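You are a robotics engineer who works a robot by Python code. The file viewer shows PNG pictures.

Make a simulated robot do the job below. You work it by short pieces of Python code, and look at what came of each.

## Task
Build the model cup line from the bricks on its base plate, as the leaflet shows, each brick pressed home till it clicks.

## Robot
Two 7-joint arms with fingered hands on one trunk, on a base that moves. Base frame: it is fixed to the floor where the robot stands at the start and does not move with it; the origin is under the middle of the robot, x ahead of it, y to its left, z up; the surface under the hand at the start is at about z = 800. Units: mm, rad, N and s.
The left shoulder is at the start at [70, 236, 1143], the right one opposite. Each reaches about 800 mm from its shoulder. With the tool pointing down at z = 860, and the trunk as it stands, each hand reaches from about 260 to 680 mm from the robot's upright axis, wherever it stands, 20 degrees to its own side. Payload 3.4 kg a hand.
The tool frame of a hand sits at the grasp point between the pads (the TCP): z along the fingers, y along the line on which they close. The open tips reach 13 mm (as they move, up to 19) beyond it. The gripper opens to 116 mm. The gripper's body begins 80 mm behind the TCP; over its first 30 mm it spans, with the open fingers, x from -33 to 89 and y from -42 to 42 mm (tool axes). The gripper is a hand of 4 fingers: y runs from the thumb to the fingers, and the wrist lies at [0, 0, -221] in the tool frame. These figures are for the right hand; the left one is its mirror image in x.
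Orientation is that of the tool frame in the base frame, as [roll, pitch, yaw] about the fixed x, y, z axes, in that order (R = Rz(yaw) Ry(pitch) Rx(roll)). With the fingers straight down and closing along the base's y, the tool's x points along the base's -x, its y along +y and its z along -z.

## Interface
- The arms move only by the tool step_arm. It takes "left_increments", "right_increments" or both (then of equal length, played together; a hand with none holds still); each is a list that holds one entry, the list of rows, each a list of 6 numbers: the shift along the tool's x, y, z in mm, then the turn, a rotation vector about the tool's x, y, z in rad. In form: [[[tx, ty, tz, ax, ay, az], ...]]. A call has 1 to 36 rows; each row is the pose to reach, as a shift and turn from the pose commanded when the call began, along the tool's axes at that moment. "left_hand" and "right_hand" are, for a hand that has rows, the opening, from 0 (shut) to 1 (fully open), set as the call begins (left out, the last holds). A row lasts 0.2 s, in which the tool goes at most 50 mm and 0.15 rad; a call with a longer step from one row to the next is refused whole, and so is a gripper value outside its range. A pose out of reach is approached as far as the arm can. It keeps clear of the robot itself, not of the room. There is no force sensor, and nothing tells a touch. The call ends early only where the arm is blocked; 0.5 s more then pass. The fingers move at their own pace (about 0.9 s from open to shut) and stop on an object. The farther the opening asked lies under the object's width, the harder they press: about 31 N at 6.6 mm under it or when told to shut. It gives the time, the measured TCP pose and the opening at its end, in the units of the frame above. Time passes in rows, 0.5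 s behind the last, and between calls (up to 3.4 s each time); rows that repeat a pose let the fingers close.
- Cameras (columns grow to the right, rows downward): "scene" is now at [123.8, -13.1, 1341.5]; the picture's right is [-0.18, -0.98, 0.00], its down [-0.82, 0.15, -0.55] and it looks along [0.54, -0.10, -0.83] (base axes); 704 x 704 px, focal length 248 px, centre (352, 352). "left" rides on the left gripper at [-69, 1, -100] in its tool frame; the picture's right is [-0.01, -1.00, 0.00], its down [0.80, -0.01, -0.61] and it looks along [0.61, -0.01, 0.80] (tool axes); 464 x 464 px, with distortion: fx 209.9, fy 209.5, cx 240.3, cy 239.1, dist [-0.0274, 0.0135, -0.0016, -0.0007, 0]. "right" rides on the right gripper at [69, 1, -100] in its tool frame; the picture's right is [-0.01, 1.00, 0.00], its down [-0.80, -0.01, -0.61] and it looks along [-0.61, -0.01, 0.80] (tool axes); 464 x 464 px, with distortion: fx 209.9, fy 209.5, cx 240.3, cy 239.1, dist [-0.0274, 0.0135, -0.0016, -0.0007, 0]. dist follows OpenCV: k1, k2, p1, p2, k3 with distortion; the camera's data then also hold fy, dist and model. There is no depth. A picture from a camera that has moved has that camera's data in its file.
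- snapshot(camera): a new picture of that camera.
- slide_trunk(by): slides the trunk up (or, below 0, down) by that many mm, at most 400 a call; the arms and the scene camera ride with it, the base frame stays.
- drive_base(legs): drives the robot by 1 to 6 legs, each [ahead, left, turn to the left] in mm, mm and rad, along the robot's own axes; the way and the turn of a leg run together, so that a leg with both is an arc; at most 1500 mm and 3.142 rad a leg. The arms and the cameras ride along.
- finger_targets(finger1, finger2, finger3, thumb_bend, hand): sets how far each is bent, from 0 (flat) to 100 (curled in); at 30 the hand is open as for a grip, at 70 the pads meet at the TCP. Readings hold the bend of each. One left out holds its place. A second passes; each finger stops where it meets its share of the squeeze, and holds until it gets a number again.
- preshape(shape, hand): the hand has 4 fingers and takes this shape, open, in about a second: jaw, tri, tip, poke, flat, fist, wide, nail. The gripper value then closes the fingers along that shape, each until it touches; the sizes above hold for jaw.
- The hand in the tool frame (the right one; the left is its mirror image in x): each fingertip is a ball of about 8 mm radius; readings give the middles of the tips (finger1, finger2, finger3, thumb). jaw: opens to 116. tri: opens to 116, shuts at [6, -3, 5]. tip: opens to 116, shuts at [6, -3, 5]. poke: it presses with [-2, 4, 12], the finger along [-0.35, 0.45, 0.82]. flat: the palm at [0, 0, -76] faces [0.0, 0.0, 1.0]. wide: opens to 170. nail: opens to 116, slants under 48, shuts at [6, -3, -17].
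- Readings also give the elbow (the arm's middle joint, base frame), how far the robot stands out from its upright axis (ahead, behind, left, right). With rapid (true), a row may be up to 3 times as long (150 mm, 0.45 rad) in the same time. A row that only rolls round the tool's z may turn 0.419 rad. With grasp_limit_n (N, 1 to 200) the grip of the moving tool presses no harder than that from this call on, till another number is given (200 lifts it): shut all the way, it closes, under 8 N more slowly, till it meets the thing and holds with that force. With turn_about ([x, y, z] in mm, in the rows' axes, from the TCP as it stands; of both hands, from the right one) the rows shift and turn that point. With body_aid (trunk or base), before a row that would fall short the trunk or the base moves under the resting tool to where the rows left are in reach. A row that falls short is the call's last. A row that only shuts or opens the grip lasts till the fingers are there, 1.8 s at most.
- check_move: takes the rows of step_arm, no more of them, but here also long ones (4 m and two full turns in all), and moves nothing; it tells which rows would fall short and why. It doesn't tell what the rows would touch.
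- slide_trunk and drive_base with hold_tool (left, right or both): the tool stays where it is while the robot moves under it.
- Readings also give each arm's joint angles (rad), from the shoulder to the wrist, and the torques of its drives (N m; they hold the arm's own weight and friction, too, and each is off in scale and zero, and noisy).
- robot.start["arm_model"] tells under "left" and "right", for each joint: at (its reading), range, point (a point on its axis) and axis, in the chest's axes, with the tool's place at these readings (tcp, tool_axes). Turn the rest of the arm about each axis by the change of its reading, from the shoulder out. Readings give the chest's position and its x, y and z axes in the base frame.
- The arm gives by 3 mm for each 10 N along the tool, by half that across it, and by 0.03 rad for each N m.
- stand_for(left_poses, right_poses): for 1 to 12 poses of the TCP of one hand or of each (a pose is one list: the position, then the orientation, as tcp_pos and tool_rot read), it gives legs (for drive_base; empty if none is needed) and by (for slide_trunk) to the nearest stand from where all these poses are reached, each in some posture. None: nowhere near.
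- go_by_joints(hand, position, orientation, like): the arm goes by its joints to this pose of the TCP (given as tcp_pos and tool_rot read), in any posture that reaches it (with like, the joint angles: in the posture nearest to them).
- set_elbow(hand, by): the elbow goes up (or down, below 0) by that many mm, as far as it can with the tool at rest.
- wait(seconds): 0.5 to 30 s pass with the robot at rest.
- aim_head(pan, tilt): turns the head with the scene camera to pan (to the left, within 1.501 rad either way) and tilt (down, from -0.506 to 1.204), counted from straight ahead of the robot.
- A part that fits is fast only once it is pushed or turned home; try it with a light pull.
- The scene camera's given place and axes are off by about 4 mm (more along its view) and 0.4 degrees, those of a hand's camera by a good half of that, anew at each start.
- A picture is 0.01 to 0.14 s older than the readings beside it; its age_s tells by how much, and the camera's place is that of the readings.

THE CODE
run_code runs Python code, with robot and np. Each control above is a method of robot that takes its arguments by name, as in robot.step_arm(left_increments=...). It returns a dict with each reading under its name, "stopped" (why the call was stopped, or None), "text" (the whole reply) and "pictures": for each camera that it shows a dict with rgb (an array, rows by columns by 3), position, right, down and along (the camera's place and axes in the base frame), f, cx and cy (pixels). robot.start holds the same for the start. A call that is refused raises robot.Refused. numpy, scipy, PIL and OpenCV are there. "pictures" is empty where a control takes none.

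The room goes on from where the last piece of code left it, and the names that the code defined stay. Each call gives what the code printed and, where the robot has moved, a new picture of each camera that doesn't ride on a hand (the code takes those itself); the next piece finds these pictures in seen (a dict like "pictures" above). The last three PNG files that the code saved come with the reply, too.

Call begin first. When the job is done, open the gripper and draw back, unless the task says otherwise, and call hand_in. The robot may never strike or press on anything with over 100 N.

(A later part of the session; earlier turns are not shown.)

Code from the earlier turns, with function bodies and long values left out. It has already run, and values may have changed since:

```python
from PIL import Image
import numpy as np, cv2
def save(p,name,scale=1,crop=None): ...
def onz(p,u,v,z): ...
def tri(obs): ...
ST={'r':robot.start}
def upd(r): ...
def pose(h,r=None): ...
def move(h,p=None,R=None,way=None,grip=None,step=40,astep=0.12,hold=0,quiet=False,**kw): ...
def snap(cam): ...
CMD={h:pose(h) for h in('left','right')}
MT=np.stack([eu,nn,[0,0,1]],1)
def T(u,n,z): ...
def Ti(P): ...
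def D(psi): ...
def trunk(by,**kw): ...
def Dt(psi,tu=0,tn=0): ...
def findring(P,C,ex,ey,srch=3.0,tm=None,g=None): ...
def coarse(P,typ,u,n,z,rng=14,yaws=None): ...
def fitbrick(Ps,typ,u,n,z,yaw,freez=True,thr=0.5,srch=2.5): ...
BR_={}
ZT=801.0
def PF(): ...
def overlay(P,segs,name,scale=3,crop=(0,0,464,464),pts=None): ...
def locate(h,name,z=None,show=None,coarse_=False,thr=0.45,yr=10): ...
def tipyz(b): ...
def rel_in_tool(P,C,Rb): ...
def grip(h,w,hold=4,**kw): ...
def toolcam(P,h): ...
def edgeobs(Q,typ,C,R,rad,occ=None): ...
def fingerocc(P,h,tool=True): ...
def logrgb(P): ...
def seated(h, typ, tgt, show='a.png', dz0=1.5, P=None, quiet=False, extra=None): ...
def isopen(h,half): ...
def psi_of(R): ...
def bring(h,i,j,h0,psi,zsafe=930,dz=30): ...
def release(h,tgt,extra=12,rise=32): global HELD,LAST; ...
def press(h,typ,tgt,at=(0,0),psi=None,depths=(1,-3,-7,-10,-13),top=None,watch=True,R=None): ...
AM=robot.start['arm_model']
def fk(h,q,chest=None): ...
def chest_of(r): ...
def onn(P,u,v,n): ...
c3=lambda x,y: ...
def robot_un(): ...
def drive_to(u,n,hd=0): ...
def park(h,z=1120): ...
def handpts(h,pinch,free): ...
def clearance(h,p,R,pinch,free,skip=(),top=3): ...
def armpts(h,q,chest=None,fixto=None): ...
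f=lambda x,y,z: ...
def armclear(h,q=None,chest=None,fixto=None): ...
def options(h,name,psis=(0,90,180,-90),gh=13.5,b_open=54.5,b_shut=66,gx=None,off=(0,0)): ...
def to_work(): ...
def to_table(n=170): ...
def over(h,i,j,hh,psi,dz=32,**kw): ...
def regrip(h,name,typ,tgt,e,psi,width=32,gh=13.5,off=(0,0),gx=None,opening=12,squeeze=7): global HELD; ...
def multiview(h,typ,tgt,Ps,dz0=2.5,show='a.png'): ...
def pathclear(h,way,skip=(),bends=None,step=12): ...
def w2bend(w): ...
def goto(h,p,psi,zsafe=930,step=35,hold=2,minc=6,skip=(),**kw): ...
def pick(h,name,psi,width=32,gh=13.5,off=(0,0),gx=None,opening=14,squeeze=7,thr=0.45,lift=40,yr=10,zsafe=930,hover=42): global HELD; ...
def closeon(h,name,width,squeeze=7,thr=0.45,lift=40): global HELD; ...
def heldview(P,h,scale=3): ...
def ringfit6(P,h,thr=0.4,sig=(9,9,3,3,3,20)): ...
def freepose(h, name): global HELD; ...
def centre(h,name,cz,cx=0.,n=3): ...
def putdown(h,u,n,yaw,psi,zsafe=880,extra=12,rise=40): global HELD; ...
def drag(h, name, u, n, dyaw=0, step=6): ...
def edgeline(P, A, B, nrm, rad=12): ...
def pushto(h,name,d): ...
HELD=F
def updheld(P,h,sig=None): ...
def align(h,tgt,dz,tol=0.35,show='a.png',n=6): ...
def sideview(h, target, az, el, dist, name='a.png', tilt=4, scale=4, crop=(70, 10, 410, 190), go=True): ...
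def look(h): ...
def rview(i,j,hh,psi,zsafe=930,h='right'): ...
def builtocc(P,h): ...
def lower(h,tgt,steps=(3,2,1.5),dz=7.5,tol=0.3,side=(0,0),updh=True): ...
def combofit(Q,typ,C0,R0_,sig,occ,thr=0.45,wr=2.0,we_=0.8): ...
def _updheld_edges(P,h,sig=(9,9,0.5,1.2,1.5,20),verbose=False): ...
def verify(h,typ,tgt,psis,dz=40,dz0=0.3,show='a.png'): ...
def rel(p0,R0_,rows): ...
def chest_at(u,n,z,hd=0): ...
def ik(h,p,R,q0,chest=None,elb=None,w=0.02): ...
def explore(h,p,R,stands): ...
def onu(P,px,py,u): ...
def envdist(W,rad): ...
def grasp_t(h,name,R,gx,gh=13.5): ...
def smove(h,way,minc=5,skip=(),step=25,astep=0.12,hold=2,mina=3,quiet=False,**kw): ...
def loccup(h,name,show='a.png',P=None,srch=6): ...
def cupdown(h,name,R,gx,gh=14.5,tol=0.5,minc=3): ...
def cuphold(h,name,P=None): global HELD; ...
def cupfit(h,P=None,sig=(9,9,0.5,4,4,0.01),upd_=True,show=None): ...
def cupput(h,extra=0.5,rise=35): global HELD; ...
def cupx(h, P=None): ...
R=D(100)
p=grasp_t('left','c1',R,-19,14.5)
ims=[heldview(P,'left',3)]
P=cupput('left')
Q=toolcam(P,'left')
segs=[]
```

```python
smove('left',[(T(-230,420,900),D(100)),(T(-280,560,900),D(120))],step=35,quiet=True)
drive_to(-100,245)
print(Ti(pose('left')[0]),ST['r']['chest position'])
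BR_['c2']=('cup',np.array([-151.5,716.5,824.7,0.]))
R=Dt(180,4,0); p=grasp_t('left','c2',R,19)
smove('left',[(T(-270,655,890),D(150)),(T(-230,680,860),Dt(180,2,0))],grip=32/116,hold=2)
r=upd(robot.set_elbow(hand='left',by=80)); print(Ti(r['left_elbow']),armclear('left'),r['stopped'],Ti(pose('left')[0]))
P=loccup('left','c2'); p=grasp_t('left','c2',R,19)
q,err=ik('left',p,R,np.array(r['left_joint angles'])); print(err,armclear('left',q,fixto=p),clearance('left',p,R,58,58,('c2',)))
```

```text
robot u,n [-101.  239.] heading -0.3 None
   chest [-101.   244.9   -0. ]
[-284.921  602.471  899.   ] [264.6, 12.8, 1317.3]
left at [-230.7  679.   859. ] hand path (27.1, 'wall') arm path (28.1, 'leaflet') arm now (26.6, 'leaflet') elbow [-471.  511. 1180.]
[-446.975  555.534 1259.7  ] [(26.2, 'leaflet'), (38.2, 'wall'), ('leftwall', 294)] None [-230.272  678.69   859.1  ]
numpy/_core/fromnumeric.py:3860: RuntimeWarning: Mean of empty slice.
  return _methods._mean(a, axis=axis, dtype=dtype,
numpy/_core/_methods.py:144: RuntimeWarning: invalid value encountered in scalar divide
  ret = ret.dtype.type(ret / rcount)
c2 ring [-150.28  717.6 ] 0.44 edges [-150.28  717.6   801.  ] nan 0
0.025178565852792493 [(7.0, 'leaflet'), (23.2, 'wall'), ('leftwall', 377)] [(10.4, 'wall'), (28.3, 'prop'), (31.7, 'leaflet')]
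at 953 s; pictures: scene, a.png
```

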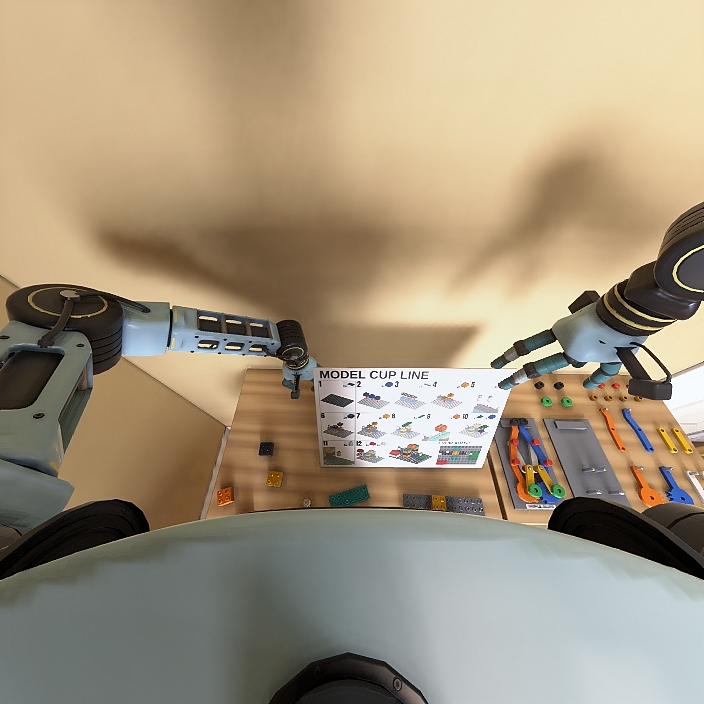

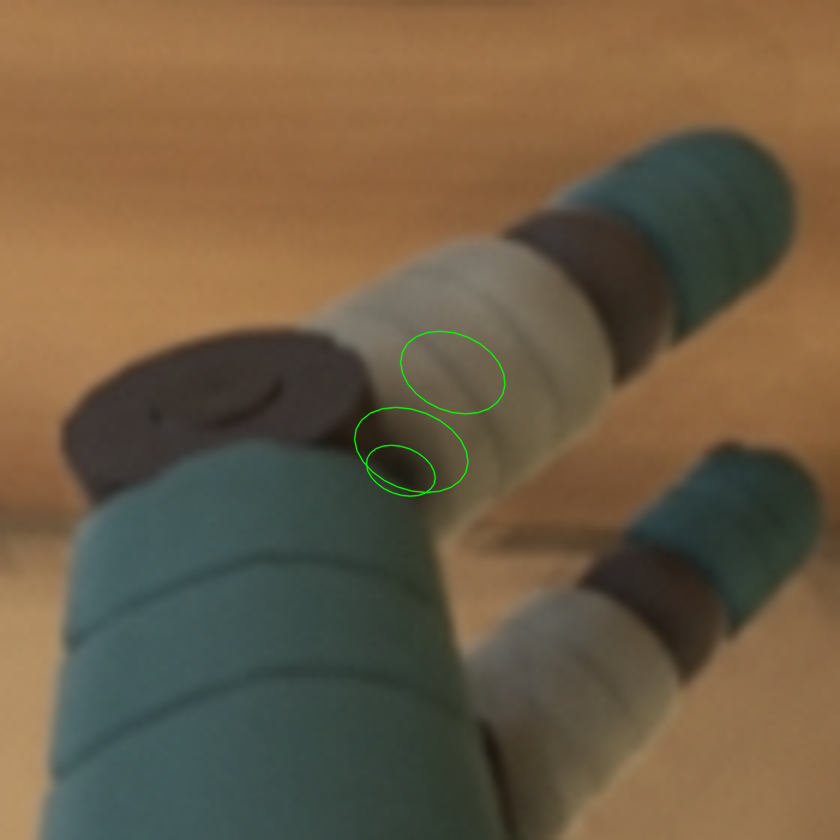

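```python
BR_['c2']=('cup',np.array([-151.5,716.5,824.7,0.]))
q0=np.array(ST['r']['left_joint angles'])
for tu in (2,3,4):
  for tn in (0,-5):
    R=Dt(180,tu,tn); p=grasp_t('left','c2',R,19,14.5); o=[]
    for dz in (0,28):
        q,err=ik('left',p+[0,0,dz],R,q0); o.append((armclear('left',q,fixto=p+[0,0,dz])[:2],clearance('left',p+[0,0,dz],R,58,58,('c2',),1)))
    print(tu,tn,Ti(R[:,2]).round(2),o)
R=Dt(180,3,0); p=grasp_t('left','c2',R,19,14.5)
smove('left',[(T(-215,694,848),R)],hold=2)
smove('left',[(p+T(-25,-1,29),R)],step=8,hold=2)
P=look('left'); save(P,'b.png',2)
```

```text
2 0 [ 0.    0.03 -1.  ] [([(12.1, 'leaflet'), (16.8, 'wall')], [(8.1, 'wall')]), ([(16.6, 'wall'), (22.3, 'leaflet')], [(8.1, 'wall')])]
2 -5 [ 0.09  0.03 -1.  ] [([(17.4, 'wall'), (19.2, 'leaflet')], [(8.3, 'wall')]), ([(17.2, 'wall'), (26.0, 'leaflet')], [(8.3, 'wall')])]
3 0 [-0.    0.05 -1.  ] [([(9.7, 'leaflet'), (20.5, 'wall')], [(9.8, 'wall')]), ([(19.4, 'leaflet'), (20.4, 'wall')], [(9.8, 'wall')])]
3 -5 [ 0.09  0.05 -0.99] [([(16.4, 'leaflet'), (21.1, 'wall')], [(10.0, 'wall')]), ([(20.9, 'wall'), (22.5, 'leaflet')], [(10.0, 'wall')])]
4 0 [ 0.    0.07 -1.  ] [([(7.2, 'leaflet'), (24.3, 'wall')], [(11.5, 'wall')]), ([(16.4, 'leaflet'), (24.2, 'wall')], [(11.5, 'wall')])]
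4 -5 [ 0.09  0.07 -0.99] [([(13.6, 'leaflet'), (24.9, 'wall')], [(11.7, 'wall')]), ([(19.1, 'leaflet'), (24.7, 'wall')], [(11.7, 'wall')])]
left at [-215.2  694.5  847.4] hand path (14.4, 'wall') arm path (25.1, 'wall') arm now (25.3, 'wall') elbow [-430.  561. 1250.]
left at [-177.6  694.7  847.6] hand path (11.3, 'wall') arm path (21.9, 'wall') arm now (21.1, 'leaflet') elbow [-400.  569. 1248.]
at 955 s; pictures: scene, b.png
```

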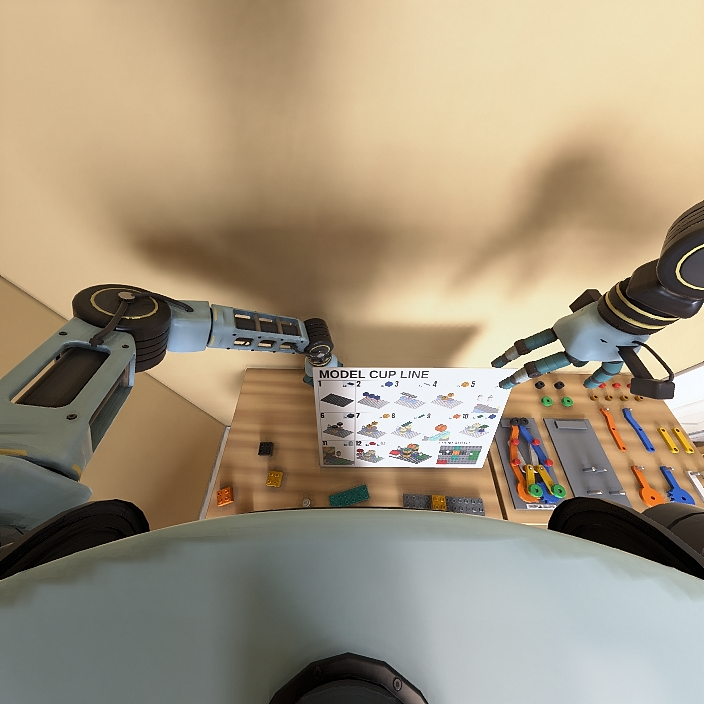

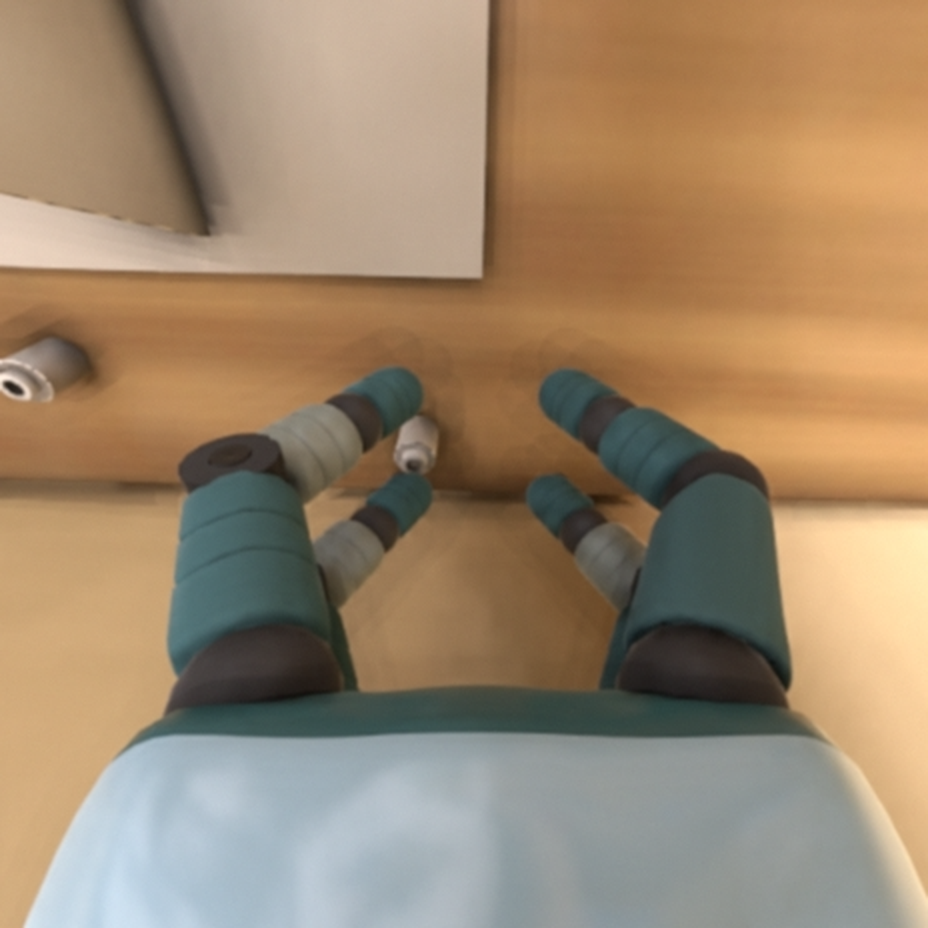

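```python
print('c3',Ti(onz(P,13/2,386/2,824.7)).round(1)); c3est=Ti(onz(P,13/2,386/2,824.7)); BR_['c3']=('cup',np.array([c3est[0],c3est[1],824.7,0.]))
loccup('left','c2',P=P); p=grasp_t('left','c2',R,17.8,14.5); bias=CMD['left'][0]-pose('left')[0]
smove('left',[(p+bias+[0,0,28],R)],step=8,hold=2); loccup('left','c2',srch=3)
P=cupdown('left','c2',R,17.8); print(armclear('left')); cuphold('left','c2',P); ims=[heldview(P,'left',3)]
for w in (19,15):
    grip('left',w,hold=3); d,s,P=cupx('left'); print(d,s); ims.append(heldview(P,'left',3))
if abs(d[0])<0.7:
    grip('left',12,hold=3); d,s,P=cupx('left'); print(d,s)
ims.append(heldview(P,'left',3))
Image.fromarray(np.vstack([np.hstack(ims[:2]),np.hstack(ims[2:])])).save('b.png')
```

```text
c3 [-25.4 684.8 824.7]
c2 ring [-152.45  716.61] 0.5 edges [-152.25  717.11  800.88] 0.36 37
left at [-151.   698.   849.4] hand path (7.0, 'wall') arm path (17.5, 'wall') arm now (20.2, 'wall') elbow [-376.  571. 1239.]
c2 ring [-151.11  716.63] 0.53 edges [-151.07  718.02  800.84] 0.35 44
left at [-152.8  701.1  821.7] hand path (6.4, 'wall') arm path (13.5, 'leaflet') arm now (13.3, 'leaflet') elbow [-369.  568. 1223.]
c2 ring [-152.34  717.2 ] 0.51 edges [-152.4   717.46  800.7 ] 0.57 44
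  off [-2.1   0.48  2.03]
c2 ring [-151.03  714.3 ] 0.54 edges [-151.08  714.34  800.99] 0.42 43
  off [-0.1  -0.25  0.23]
[(8.8, 'leaflet'), (21.9, 'wall'), ('leftwall', 376)]
in hand [16.93 -0.09 19.73]
grip 19 -> 18.1 [[-19.1, 18.3, 5.1], [18.5, 17.3, 5.5], [18.7, -16.6, 5.5], [-19.0, -18.1, 5.7]] z 819.7
[ 0.14 -0.04  0.  ] 0.5
grip 15 -> 14.8 [[-18.8, 14.9, 5.0], [18.6, 16.0, 4.9], [18.4, -16.6, 5.1], [-18.9, -16.2, 4.9]] z 819.7
[0.09 0.71 0.  ] 0.45
grip 12 -> 12.2 [[-19.3, 14.2, 4.7], [19.1, 14.7, 5.2], [18.9, -14.7, 4.7], [-18.5, -13.8, 4.9]] z 819.8
[-0.01  0.74  0.  ] 0.51
at 963 s; pictures: scene, a.png, b.png
```

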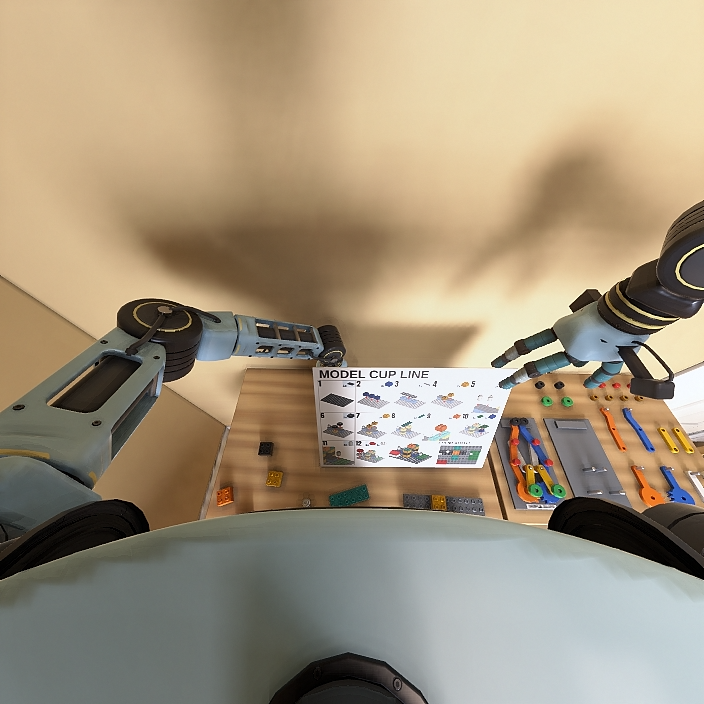

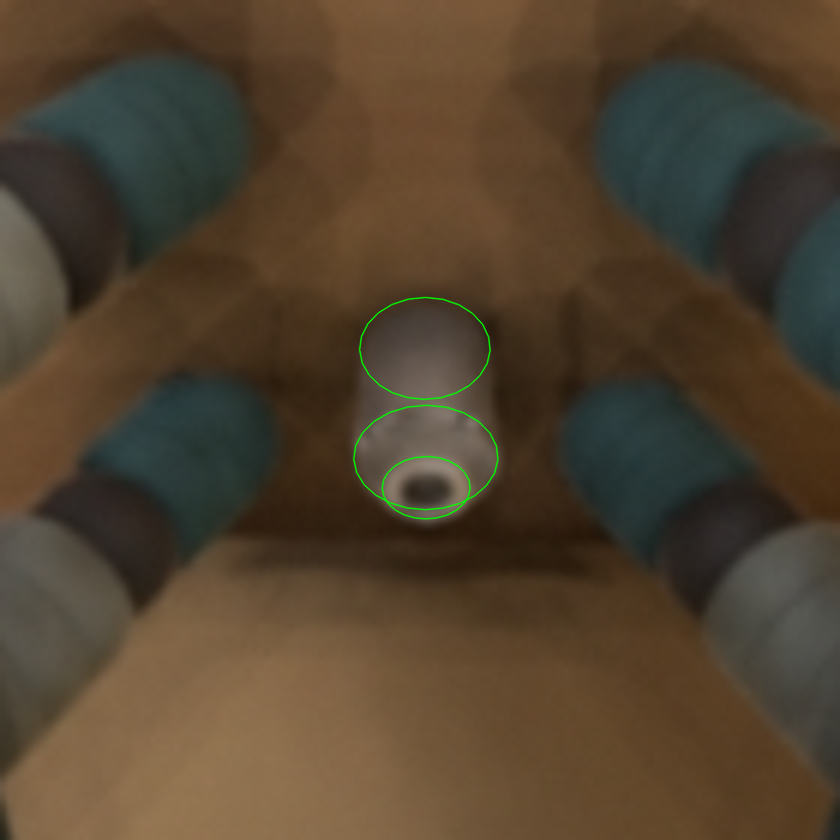

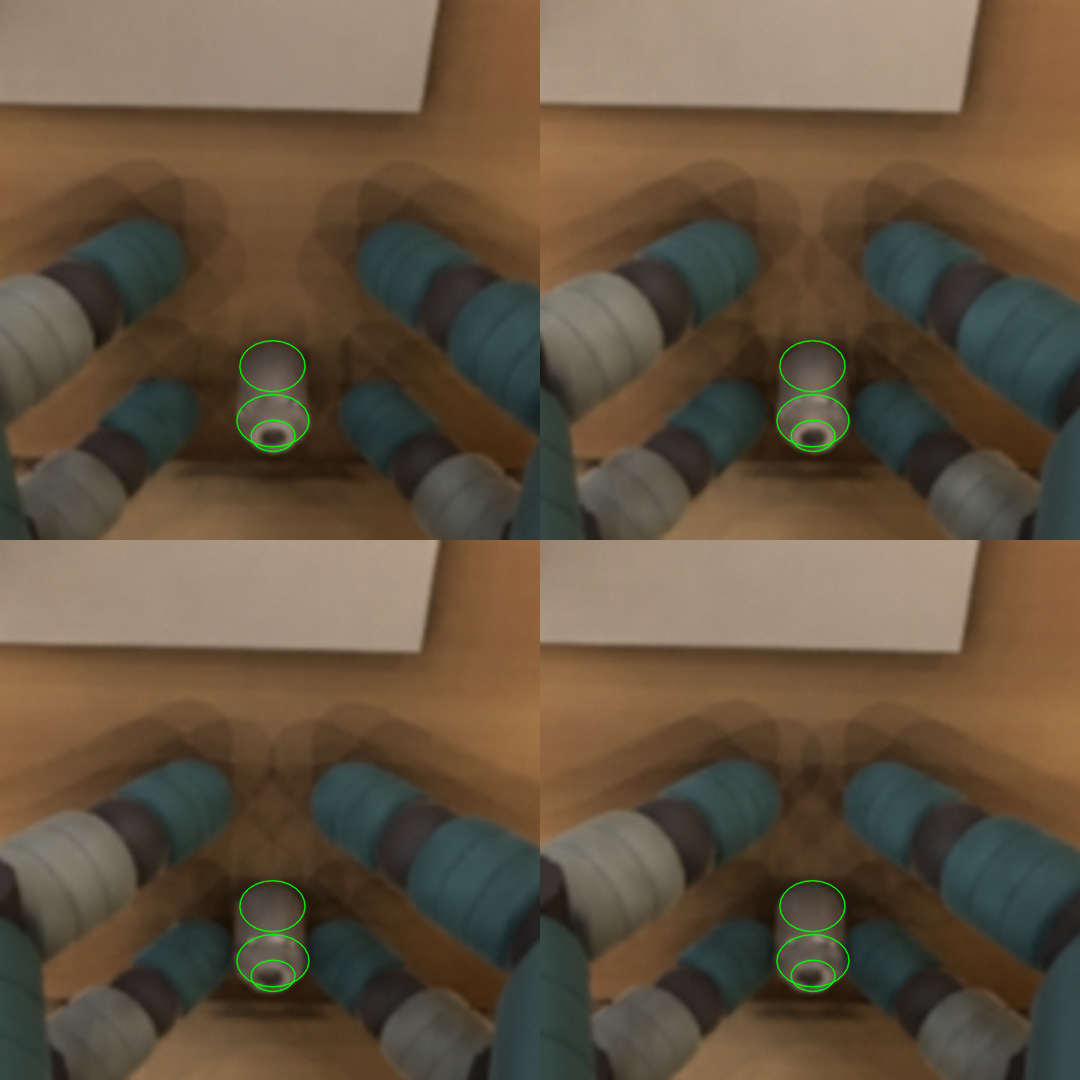

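```python
move('left',CMD['left'][0]+[0,0,6],step=3,quiet=True); move('left',CMD['left'][0]+T(-4,-1,14),step=7,hold=1,quiet=True); cupfit('left')
smove('left',[(T(-230,694,845),R),(T(-265,660,850),R),(T(-275,570,850),R)],step=15,hold=2); cupfit('left',show='b.png'); print(ST['r']['left_fingertips'])
P=cupput('left')
```

```text
cup in hand [18.28  0.81 19.85] change [ 0.9  1.4 -0.1  0.1 -0.3 -0.  -0.2] rms 0.26 1 tilt in room [-0.2 -0.1]
left at [-273.7  570.1  849.6] hand path (9.6, 'wall') arm path (21.6, 'wall') arm now (65.8, 'leaflet') elbow [-532.  484. 1220.]
  cup in hand [17.73  0.11 19.87] change [-0.7 -0.6 -0.  -0.1  1.9 -0.  -0.7] rms 0.29 1 tilt in room [ 1.5 -0. ]
[[-19.3, 14.2, 4.7], [18.7, 13.3, 4.6], [19.7, -14.1, 4.0], [-18.5, -13.8, 4.9]]
cup bottom [-274.8  587.3  800.2]
grip 16 -> 16.2 [[-18.4, 16.0, 5.7], [19.6, 14.7, 4.4], [19.1, -14.7, 3.8], [-19.0, -15.8, 5.0]] z 818.8
grip 32 -> 32.3 [[-19.0, 23.9, 5.1], [19.3, 25.0, 3.4], [18.7, -24.4, 5.2], [-18.0, -24.0, 5.5]] z 818.8
c2 ring [-274.03  586.06] 0.71 edges [-274.22  589.4   798.37] 0.36 46
at 976 s; pictures: scene, b.png, a.png
```

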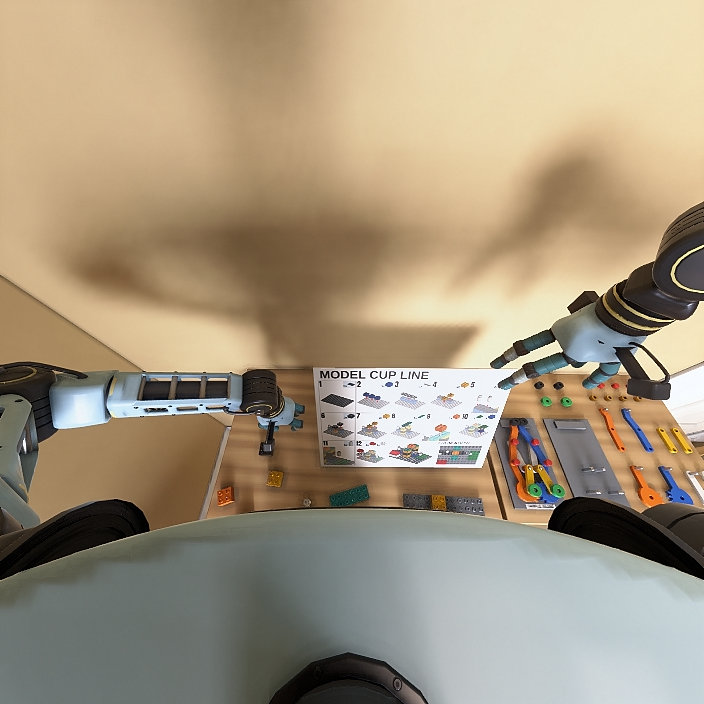

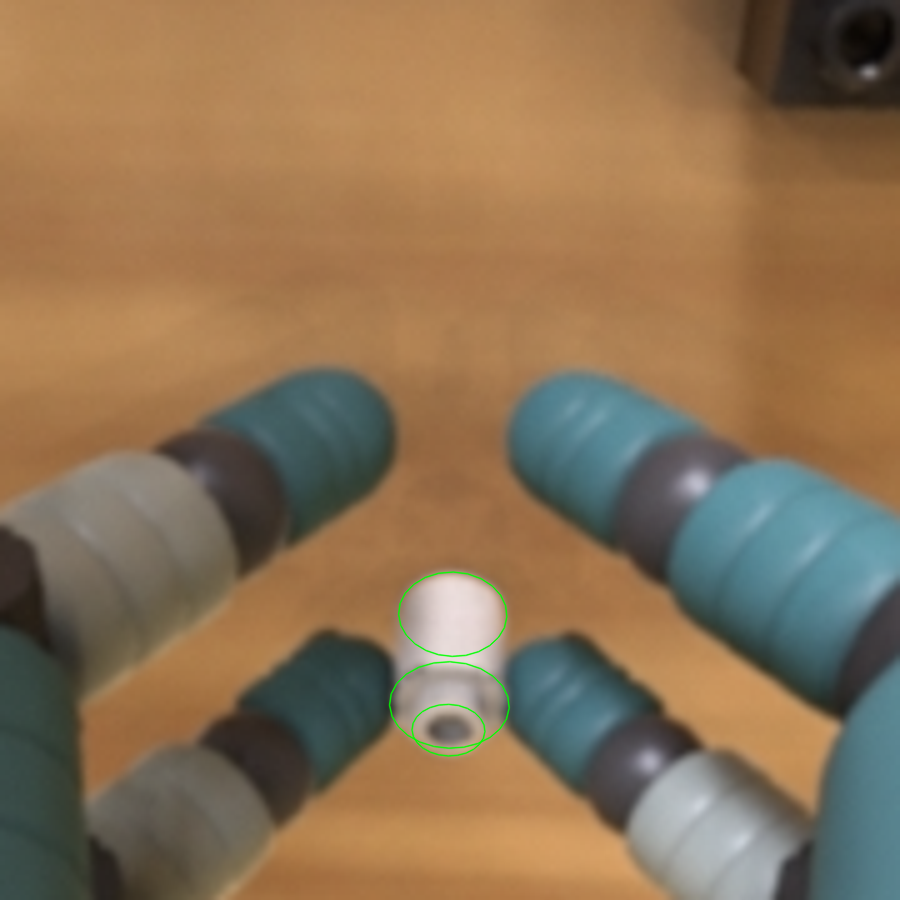

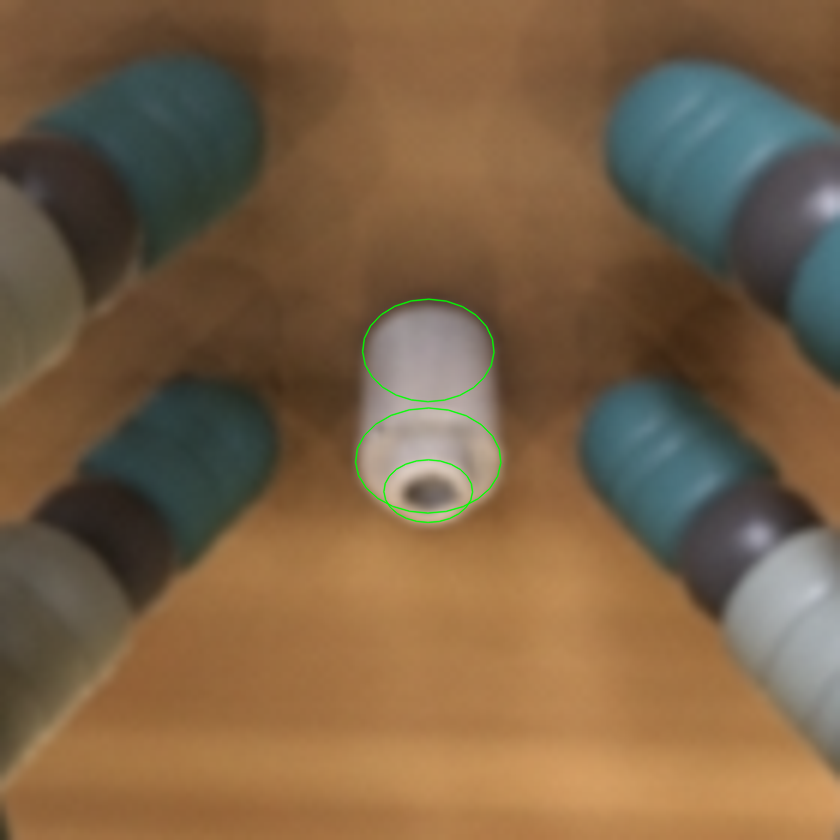

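```python
smove('left',[(T(-290,570,950),D(150)),(T(-400,540,1050),D(90))],step=35,quiet=True)
print(Ti(CMD['right'][0]),ST['r']['right_joint angles'])
smove('right',[(T(330,600,1100),D(45)),(T(310,665,980),D(90))],grip=50/116,step=35,hold=3)
PA=look('right'); save(PA,'a.png',2)
smove('right',[(T(270,670,930),Dt(90,0,15))],hold=3)
PB=look('right'); save(PB,'b.png',2)
```

```text
[ 204.905  548.676 1164.9  ] [1.937, 1.606, -1.656, 2.433, 1.777, -1.761, -0.731]
right at [310.  665.3 979.5] hand path (13.3, 'wall') arm path (38.7, 'wall') arm now (39.3, 'wall') elbow [ 395.  391. 1305.]
right at [268.9 671.9 928.8] hand path (9.0, 'wall') arm path (36.2, 'wall') arm now (36.3, 'wall') elbow [ 391.  410. 1294.]
at 985 s; pictures: scene, a.png, b.png
```

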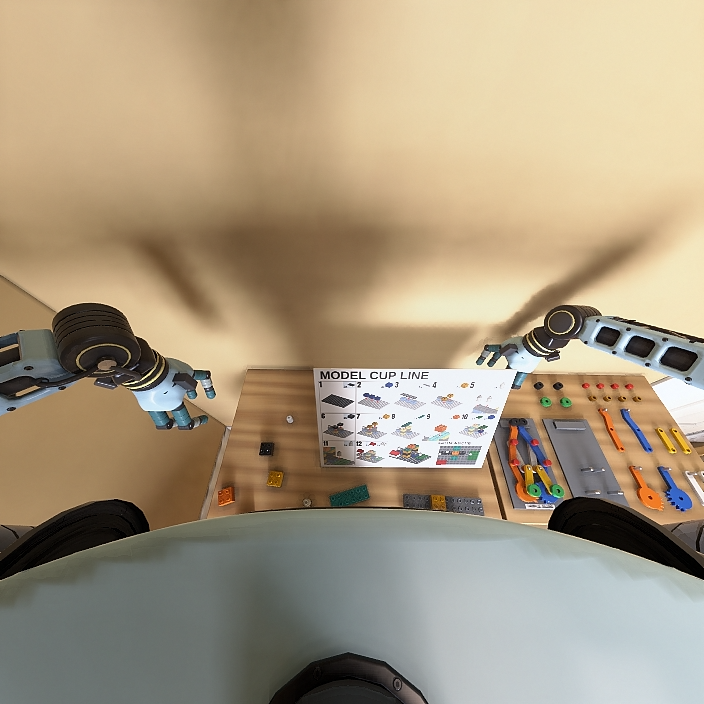

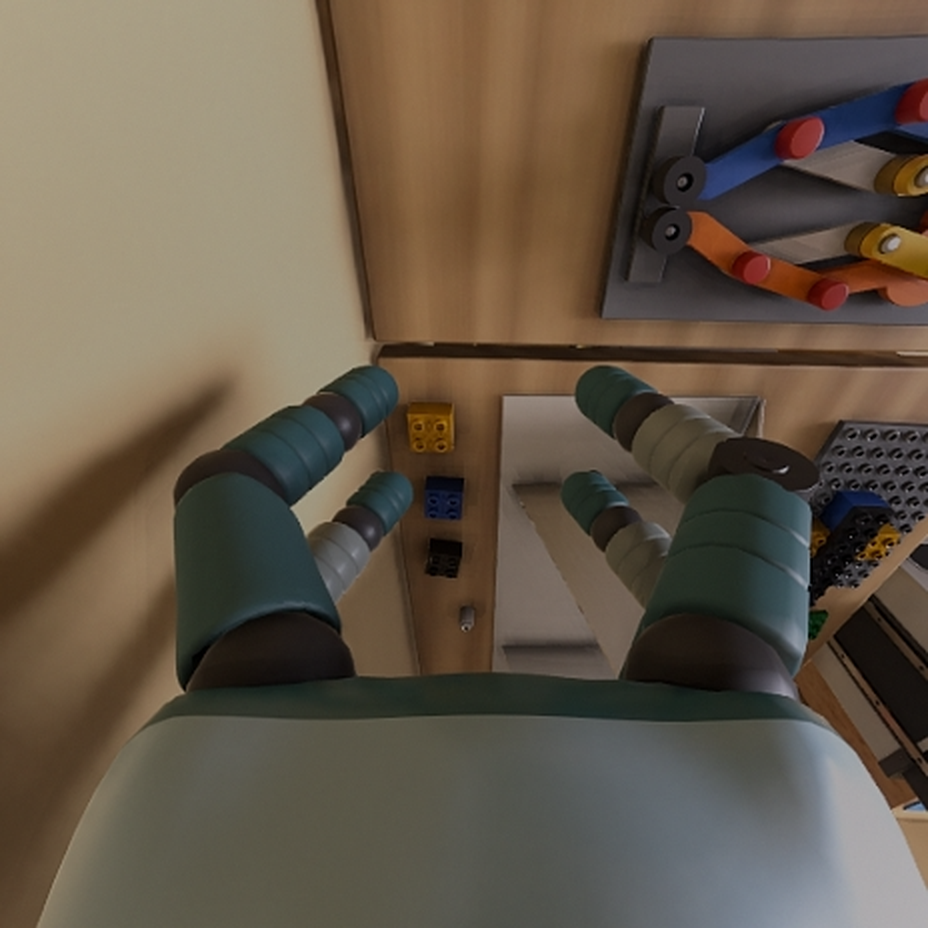

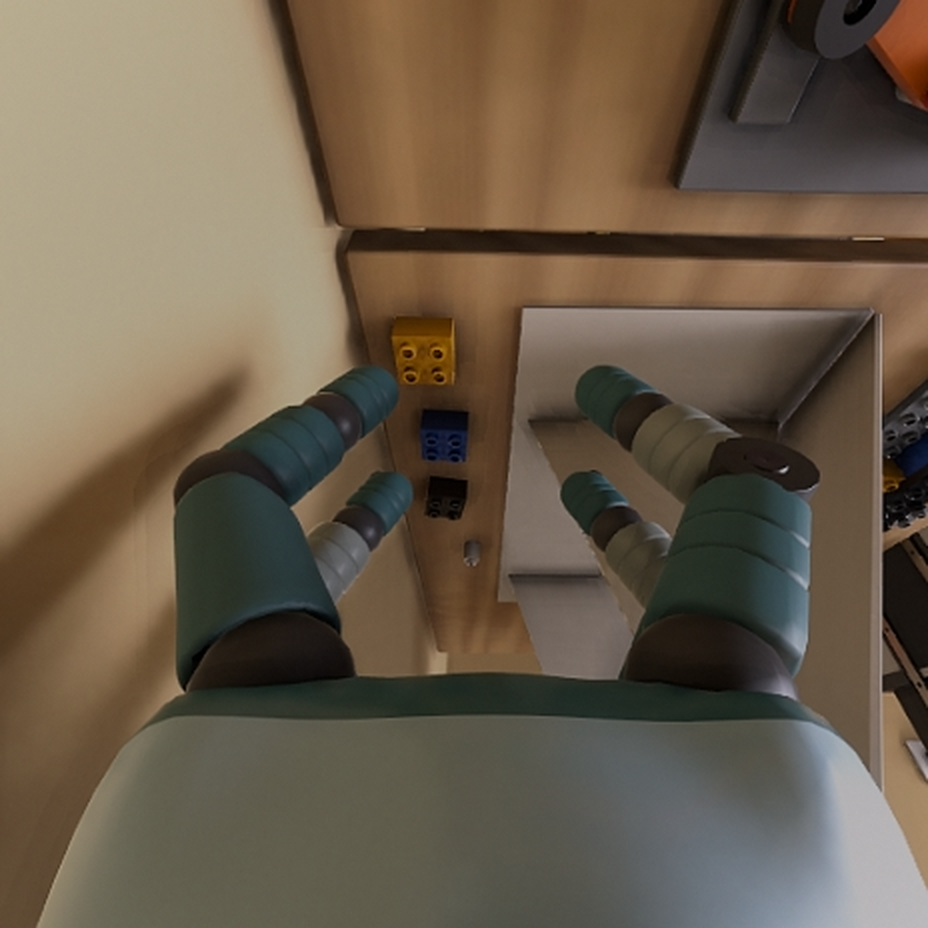

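```python
smove('right',[(T(275,655,930),Dt(90,0,15))],hold=1,quiet=True)
for nm,a,b in (('y4',(430,436),(423,364)),('b4',(444,507),(444,447)),('k2',(444,567),(445,506))):
    X=Ti(tri([(PA,a[0]/2,a[1]/2),(PB,b[0]/2,b[1]/2)])[0]); Y=Ti(onz(PB,b[0]/2,b[1]/2,824.7)); 
    bb=coarse(PB,'22',Y[0],Y[1],824.7,rng=6,yaws=np.arange(-20,21,2.)); y,k,e=fitbrick([PA,PB],'22',bb[1],bb[2],824.7,bb[3],freez=False,thr=0.3)
    print(nm,X.round(1),Y.round(1),np.round(bb,1),y,k,e)
    BR_[nm]=('22',y if y is not None else np.array([Y[0],Y[1],824.7,0]))
print('prop foot',Ti(onz(PB,528/2,420/2,803)).round(),'foot corner',Ti(onz(PB,522/2,308/2,803)).round(),'table corner',Ti(onz(PB,349/2,251/2,801)).round(),Ti(onz(PB,900/2,263/2,801)).round(),'tab2',Ti(onz(PB,340/2,227/2,801)).round(),Ti(onz(PB,283/2,0,801)).round(),'back',Ti(onz(PB,365/2,360/2,801)).round(),Ti(onz(PB,428/2,600/2,801)).round())
for nm in('y4','b4','k2'):
    typ,x=BR_[nm]
    for psi,gx in ((0,-19),(0,19),(90,19),(-90,19)):
        for tu in (0,4,8):
            R=Dt(psi+x[3],tu,0); p=grasp_t('right',nm,R,gx,14); print(nm,psi,gx,tu,clearance('right',p,R,55.5,55.5,(nm,'y4')))
```

```text
y4 [209.3 708.7 807.6] [222.4 706.2 824.7] [  0.8 221.4 706.2  -2. ] [220.759 706.303 824.7    -2.014] 8 0.4195603971329471
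b4 [136.4 702.1 808.8] [154.3 700.2 824.7] [  0.8 151.3 701.6  -4. ] [150.175 701.342 824.7    -5.44 ] 8 0.4283803461609861
k2 [ 48.1 708.5 801.7] [ 82.5 705.2 824.7] [  0.5  83.5 706.9 -12. ] [ 83.464 706.825 824.7   -13.331] 4 0.14763596436958773
prop foot [158. 643. 803.] foot corner [242. 652. 803.] table corner [272. 739. 801.] [265. 465. 801.] tab2 [283. 740. 801.] [353. 740. 801.] back [208. 746. 801.] [-182.  751.  801.]
y4 0 -19 0 [(7.1, 'wall'), (9.8, 'b4'), (27.1, 'prop')]
y4 0 -19 4 [(9.9, 'b4'), (13.9, 'wall'), (21.3, 'leaflet')]
y4 0 -19 8 [(9.3, 'leaflet'), (10.0, 'b4'), (20.8, 'wall')]
y4 0 19 0 [(-30.9, 'wall'), (9.8, 'b4'), (40.4, 'prop')]
y4 0 19 4 [(-24.0, 'wall'), (9.9, 'b4'), (35.4, 'prop')]
y4 0 19 8 [(-16.8, 'wall'), (10.0, 'b4'), (31.7, 'prop')]
y4 90 19 0 [(-24.8, 'wall'), (10.0, 'b4'), (26.9, 'prop')]
y4 90 19 4 [(-21.2, 'wall'), (10.0, 'b4'), (23.4, 'prop')]
y4 90 19 8 [(-17.3, 'wall'), (9.9, 'b4'), (20.1, 'prop')]
y4 -90 19 0 [(-24.3, 'wall'), (47.5, 'b4'), (52.1, 'leaflet')]
y4 -90 19 4 [(-20.6, 'wall'), (37.4, 'leaflet'), (47.5, 'b4')]
y4 -90 19 8 [(-16.7, 'wall'), (23.8, 'leaflet'), (47.5, 'b4')]
b4 0 -19 0 [(-14.9, 'prop'), (6.9, 'k2'), (13.6, 'wall')]
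b4 0 -19 4 [(-14.9, 'prop'), (7.3, 'k2'), (17.1, 'leaflet')]
b4 0 -19 8 [(-14.9, 'prop'), (5.0, 'leaflet'), (7.6, 'k2')]
b4 0 19 0 [(-24.3, 'wall'), (6.9, 'k2'), (13.0, 'prop')]
b4 0 19 4 [(-17.4, 'wall'), (4.3, 'prop'), (7.3, 'k2')]
b4 0 19 8 [(-10.2, 'wall'), (-4.2, 'prop'), (7.6, 'k2')]
b4 90 19 0 [(-20.5, 'wall'), (10.4, 'k2'), (17.2, 'prop')]
b4 90 19 4 [(-16.8, 'wall'), (10.4, 'k2'), (13.3, 'prop')]
b4 90 19 8 [(-12.9, 'wall'), (9.6, 'prop'), (10.3, 'k2')]
b4 -90 19 0 [(-17.7, 'wall'), (17.2, 'prop'), (43.6, 'k2')]
b4 -90 19 4 [(-14.0, 'wall'), (13.3, 'prop'), (31.8, 'leaflet')]
b4 -90 19 8 [(-10.2, 'wall'), (9.6, 'prop'), (18.6, 'leaflet')]
k2 0 -19 0 [(7.5, 'b4'), (9.9, 'wall'), (34.3, 'prop')]
k2 0 -19 4 [(7.1, 'b4'), (16.8, 'wall'), (22.2, 'leaflet')]
k2 0 -19 8 [(6.7, 'b4'), (10.1, 'leaflet'), (23.6, 'wall')]
k2 0 19 0 [(-27.2, 'wall'), (7.5, 'b4'), (57.5, 'c3')]
k2 0 19 4 [(-20.3, 'wall'), (7.1, 'b4'), (55.6, 'leaflet')]
k2 0 19 8 [(-13.2, 'wall'), (6.7, 'b4'), (40.7, 'leaflet')]
k2 90 19 0 [(-28.8, 'wall'), (40.4, 'b4'), (46.9, 'c3')]
k2 90 19 4 [(-25.1, 'wall'), (40.2, 'b4'), (42.5, 'leaflet')]
k2 90 19 8 [(-21.2, 'wall'), (28.5, 'leaflet'), (40.0, 'b4')]
k2 -90 19 0 [(-20.8, 'wall'), (3.6, 'b4'), (40.6, 'prop')]
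k2 -90 19 4 [(-17.1, 'wall'), (3.5, 'b4'), (34.6, 'leaflet')]
k2 -90 19 8 [(-13.3, 'wall'), (3.4, 'b4'), (21.3, 'leaflet')]
at 986 s; pictures: scene
```

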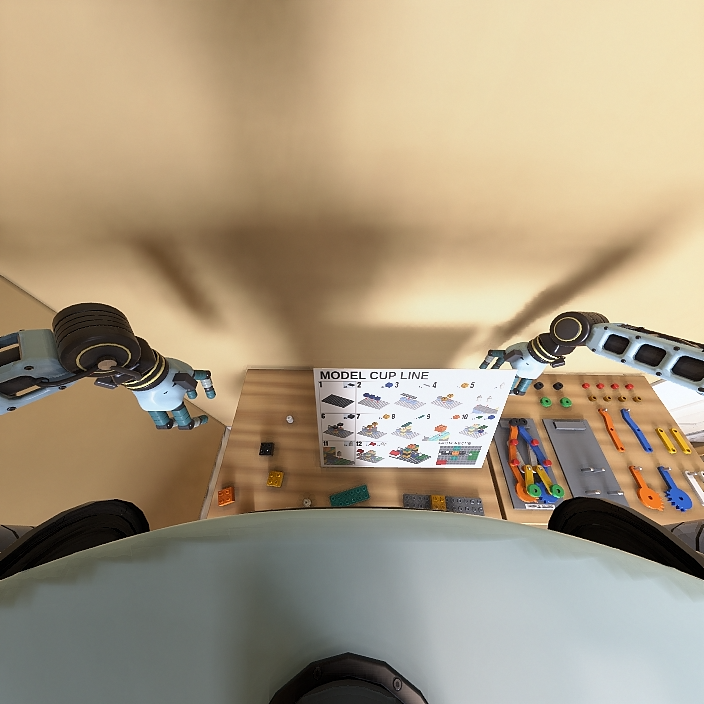

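```python
smove('right',[(T(320,640,950),D(60))],hold=1,quiet=True)
drive_to(-95,268)
def scan(h,nm,gx,psis,tus,tns,b=55.5,gh=14,dzs=(0,28),elb=None,top=8):
    out=[]; q0=np.array(ST['r'][h+'_joint angles'])
    for psi in psis:
        for tu in tus:
            for tn in tns:
                R=Dt(psi,tu,tn); p=grasp_t(h,nm,R,gx,gh); cs=[]
                for dz in dzs:
                    q,err=ik(h,p+[0,0,dz],R,q0,elb=elb,w=0.01)
                    a=armclear(h,q,fixto=p+[0,0,dz])[0]; cs+=[(a[0],'arm '+a[1]),clearance(h,p+[0,0,dz],R,b,b,(nm,),1)[0]]+([(-99,'reach')] if err>0.5 else [])
                low=min((p+R@np.array([x,y,5]))[2] for x in(-19,19) for y in(-tipyz(b)[0],tipyz(b)[0]))-ZT-8
                out.append((min(cs)[0],psi,tu,tn,round(low,1),sorted(cs)[:3],Ti(fk(h,q)[0][3]).round().tolist()))
    for o in sorted(out,key=lambda o:-o[0])[:top]: print(o)
print(Ti(ST['r']['right_elbow']),ST['r']['right_joint angles'])
scan('right','y4',-19,(-2,),(1,2,3,4),(0,3,6))
```

```text
robot u,n [-96. 264.] heading -0.2 None
   chest [-95.3 265.9  -0. ]
[ 408.231  395.007 1304.5  ] [1.457, 1.431, -1.909, 1.806, 1.436, -1.133, -2.21]
(-1.8, -2, 1, 6, np.float64(2.4), [(-1.8, 'arm leaflet'), (8.6, 'wall'), (8.6, 'wall')], [366.0, 475.0, 1254.0])
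(-3.6, -2, 2, 6, np.float64(1.7), [(-3.6, 'arm leaflet'), (6.6, 'arm leaflet'), (10.3, 'wall')], [368.0, 473.0, 1254.0])
(-6.6, -2, 3, 6, np.float64(1.0), [(-6.6, 'arm leaflet'), (4.2, 'arm leaflet'), (12.0, 'wall')], [369.0, 470.0, 1254.0])
(-7.2, -2, 1, 3, np.float64(3.9), [(-7.2, 'arm leaflet'), (6.7, 'arm leaflet'), (8.7, 'wall')], [364.0, 478.0, 1252.0])
(-9.3, -2, 2, 3, np.float64(3.2), [(-9.3, 'arm leaflet'), (3.8, 'arm leaflet'), (10.4, 'wall')], [365.0, 476.0, 1252.0])
(-9.4, -2, 4, 6, np.float64(0.4), [(-9.4, 'arm leaflet'), (1.8, 'arm leaflet'), (13.0, 'b4')], [371.0, 467.0, 1254.0])
(-10.7, -2, 1, 0, np.float64(5.3), [(-10.7, 'arm leaflet'), (6.0, 'arm leaflet'), (8.8, 'wall')], [361.0, 482.0, 1250.0])
(-11.2, -2, 3, 3, np.float64(2.5), [(-11.2, 'arm leaflet'), (1.1, 'arm leaflet'), (11.6, 'b4')], [367.0, 473.0, 1252.0])
at 989 s; pictures: scene
```

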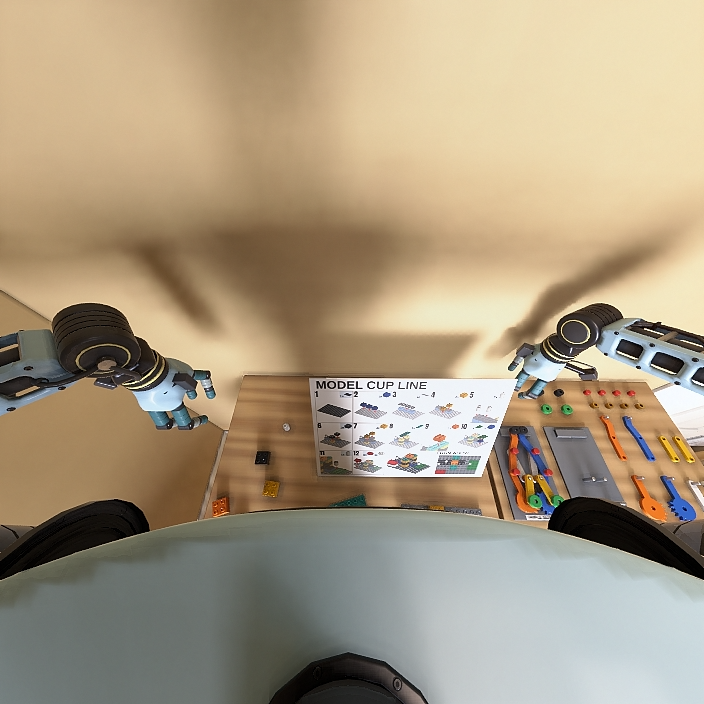

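```python
EU=T(250,620,1450)
scan('right','y4',-19,(-2,),(1,2,3,4),(0,3,6),elb=EU)
q,err=ik('right',grasp_t('right','y4',D(0),-19),D(0),np.array(ST['r']['right_joint angles']),elb=EU,w=0.01); print(q.round(2),np.round(AM['right']['range'],2).tolist())
for z in (1280,1317,1360,1400):
    ch=chest_at(-95,266,z); R=Dt(-2,2,4); p=grasp_t('right','y4',R,-19)
    q2,err=ik('right',p,R,q,ch,EU,0.01); print(z,round(err,1),armclear('right',q2,ch,p)[:2],Ti(fk('right',q2,ch)[0][3]).round(),q2.round(2))
```

```text
(7.6, -2, 1, 0, np.float64(5.3), [(7.6, 'arm leaflet'), (8.8, 'wall'), (8.8, 'wall')], [328.0, 534.0, 1312.0])
(7.6, -2, 1, 6, np.float64(2.4), [(7.6, 'arm leaflet'), (8.6, 'wall'), (8.6, 'wall')], [338.0, 524.0, 1310.0])
(6.8, -2, 1, 3, np.float64(3.9), [(6.8, 'arm leaflet'), (8.7, 'wall'), (8.7, 'wall')], [333.0, 529.0, 1311.0])
(4.3, -2, 2, 6, np.float64(1.7), [(4.3, 'arm leaflet'), (10.3, 'wall'), (10.3, 'wall')], [340.0, 522.0, 1310.0])
(4.1, -2, 2, 0, np.float64(4.6), [(4.1, 'arm leaflet'), (9.9, 'b4'), (10.5, 'wall')], [330.0, 532.0, 1312.0])
(3.4, -2, 2, 3, np.float64(3.2), [(3.4, 'arm leaflet'), (10.4, 'wall'), (10.4, 'wall')], [335.0, 527.0, 1311.0])
(1.1, -2, 3, 6, np.float64(1.0), [(1.1, 'arm leaflet'), (11.4, 'arm leaflet'), (12.0, 'wall')], [342.0, 520.0, 1310.0])
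(0.6, -2, 3, 0, np.float64(4.0), [(0.6, 'arm leaflet'), (9.9, 'b4'), (12.1, 'arm leaflet')], [332.0, 530.0, 1312.0])
[ 1.56  0.74 -2.56  1.52  1.63 -0.58 -0.82] [[-1.15, 2.97], [-0.4, 2.57], [-2.57, 2.57], [0.03, 2.51], [-2.86, 2.86], [-2.01, 2.01], [-3.0, 3.0]]
1280 0.0 [(0.6, 'leaflet'), (22.3, 'wall')] [ 342.  521. 1277.] [ 1.68  0.88 -2.56  1.66  1.62 -0.6  -0.84]
1317 0.0 [(3.1, 'leaflet'), (22.6, 'wall')] [ 326.  535. 1293.] [ 1.56  0.8  -2.56  1.54  1.67 -0.51 -0.86]
1360 0.0 [(5.4, 'leaflet'), (23.4, 'wall')] [ 305.  547. 1305.] [ 1.43  0.7  -2.56  1.38  1.77 -0.42 -0.94]
1400 0.0 [(6.6, 'leaflet'), (25.2, 'wall')] [ 282.  552. 1313.] [ 1.29  0.6  -2.56  1.2   1.95 -0.36 -1.09]
at 989 s; pictures: none, as the robot has not moved
```

```python
trunk(1345-ST['r']['chest position'][2])
print(Ti(CMD['right'][0]))
smove('right',[(T(330,665,940),D(30)),(T(315,680,880),D(0))],grip=44/116,hold=2)
r=upd(robot.set_elbow(hand='right',by=200)); print(Ti(r['right_elbow']),armclear('right'),r['stopped'],Ti(pose('right')[0]),r['right_joint angles'])
P=locate('right','y4',show='a.png',coarse_=True); save(P,'b.png',2); S4=snap('scene'); save(S4,'c.png',5,(470,260,680,420))
```

```text
chest [283.4, 0.2, 1344.4] None
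[326.573 663.802 976.   ]
right at [314.4 680.1 879.1] hand path (12.4, 'wall') arm path (23.3, 'wall') arm now (22.9, 'wall') elbow [ 383.  454. 1294.]
[ 370.227  483.585 1333.6  ] [(24.3, 'wall'), (55.1, 'leaflet'), ('leftwall', 911)] None [315.488 679.381 879.6  ] [1.63, 1.058, -2.487, 1.532, 1.667, -0.707, -1.162]
y4 [219.368 705.844 824.7     5.986] rings 1 rms 0.0
at 995 s; pictures: scene, a.png, b.png, c.png
```

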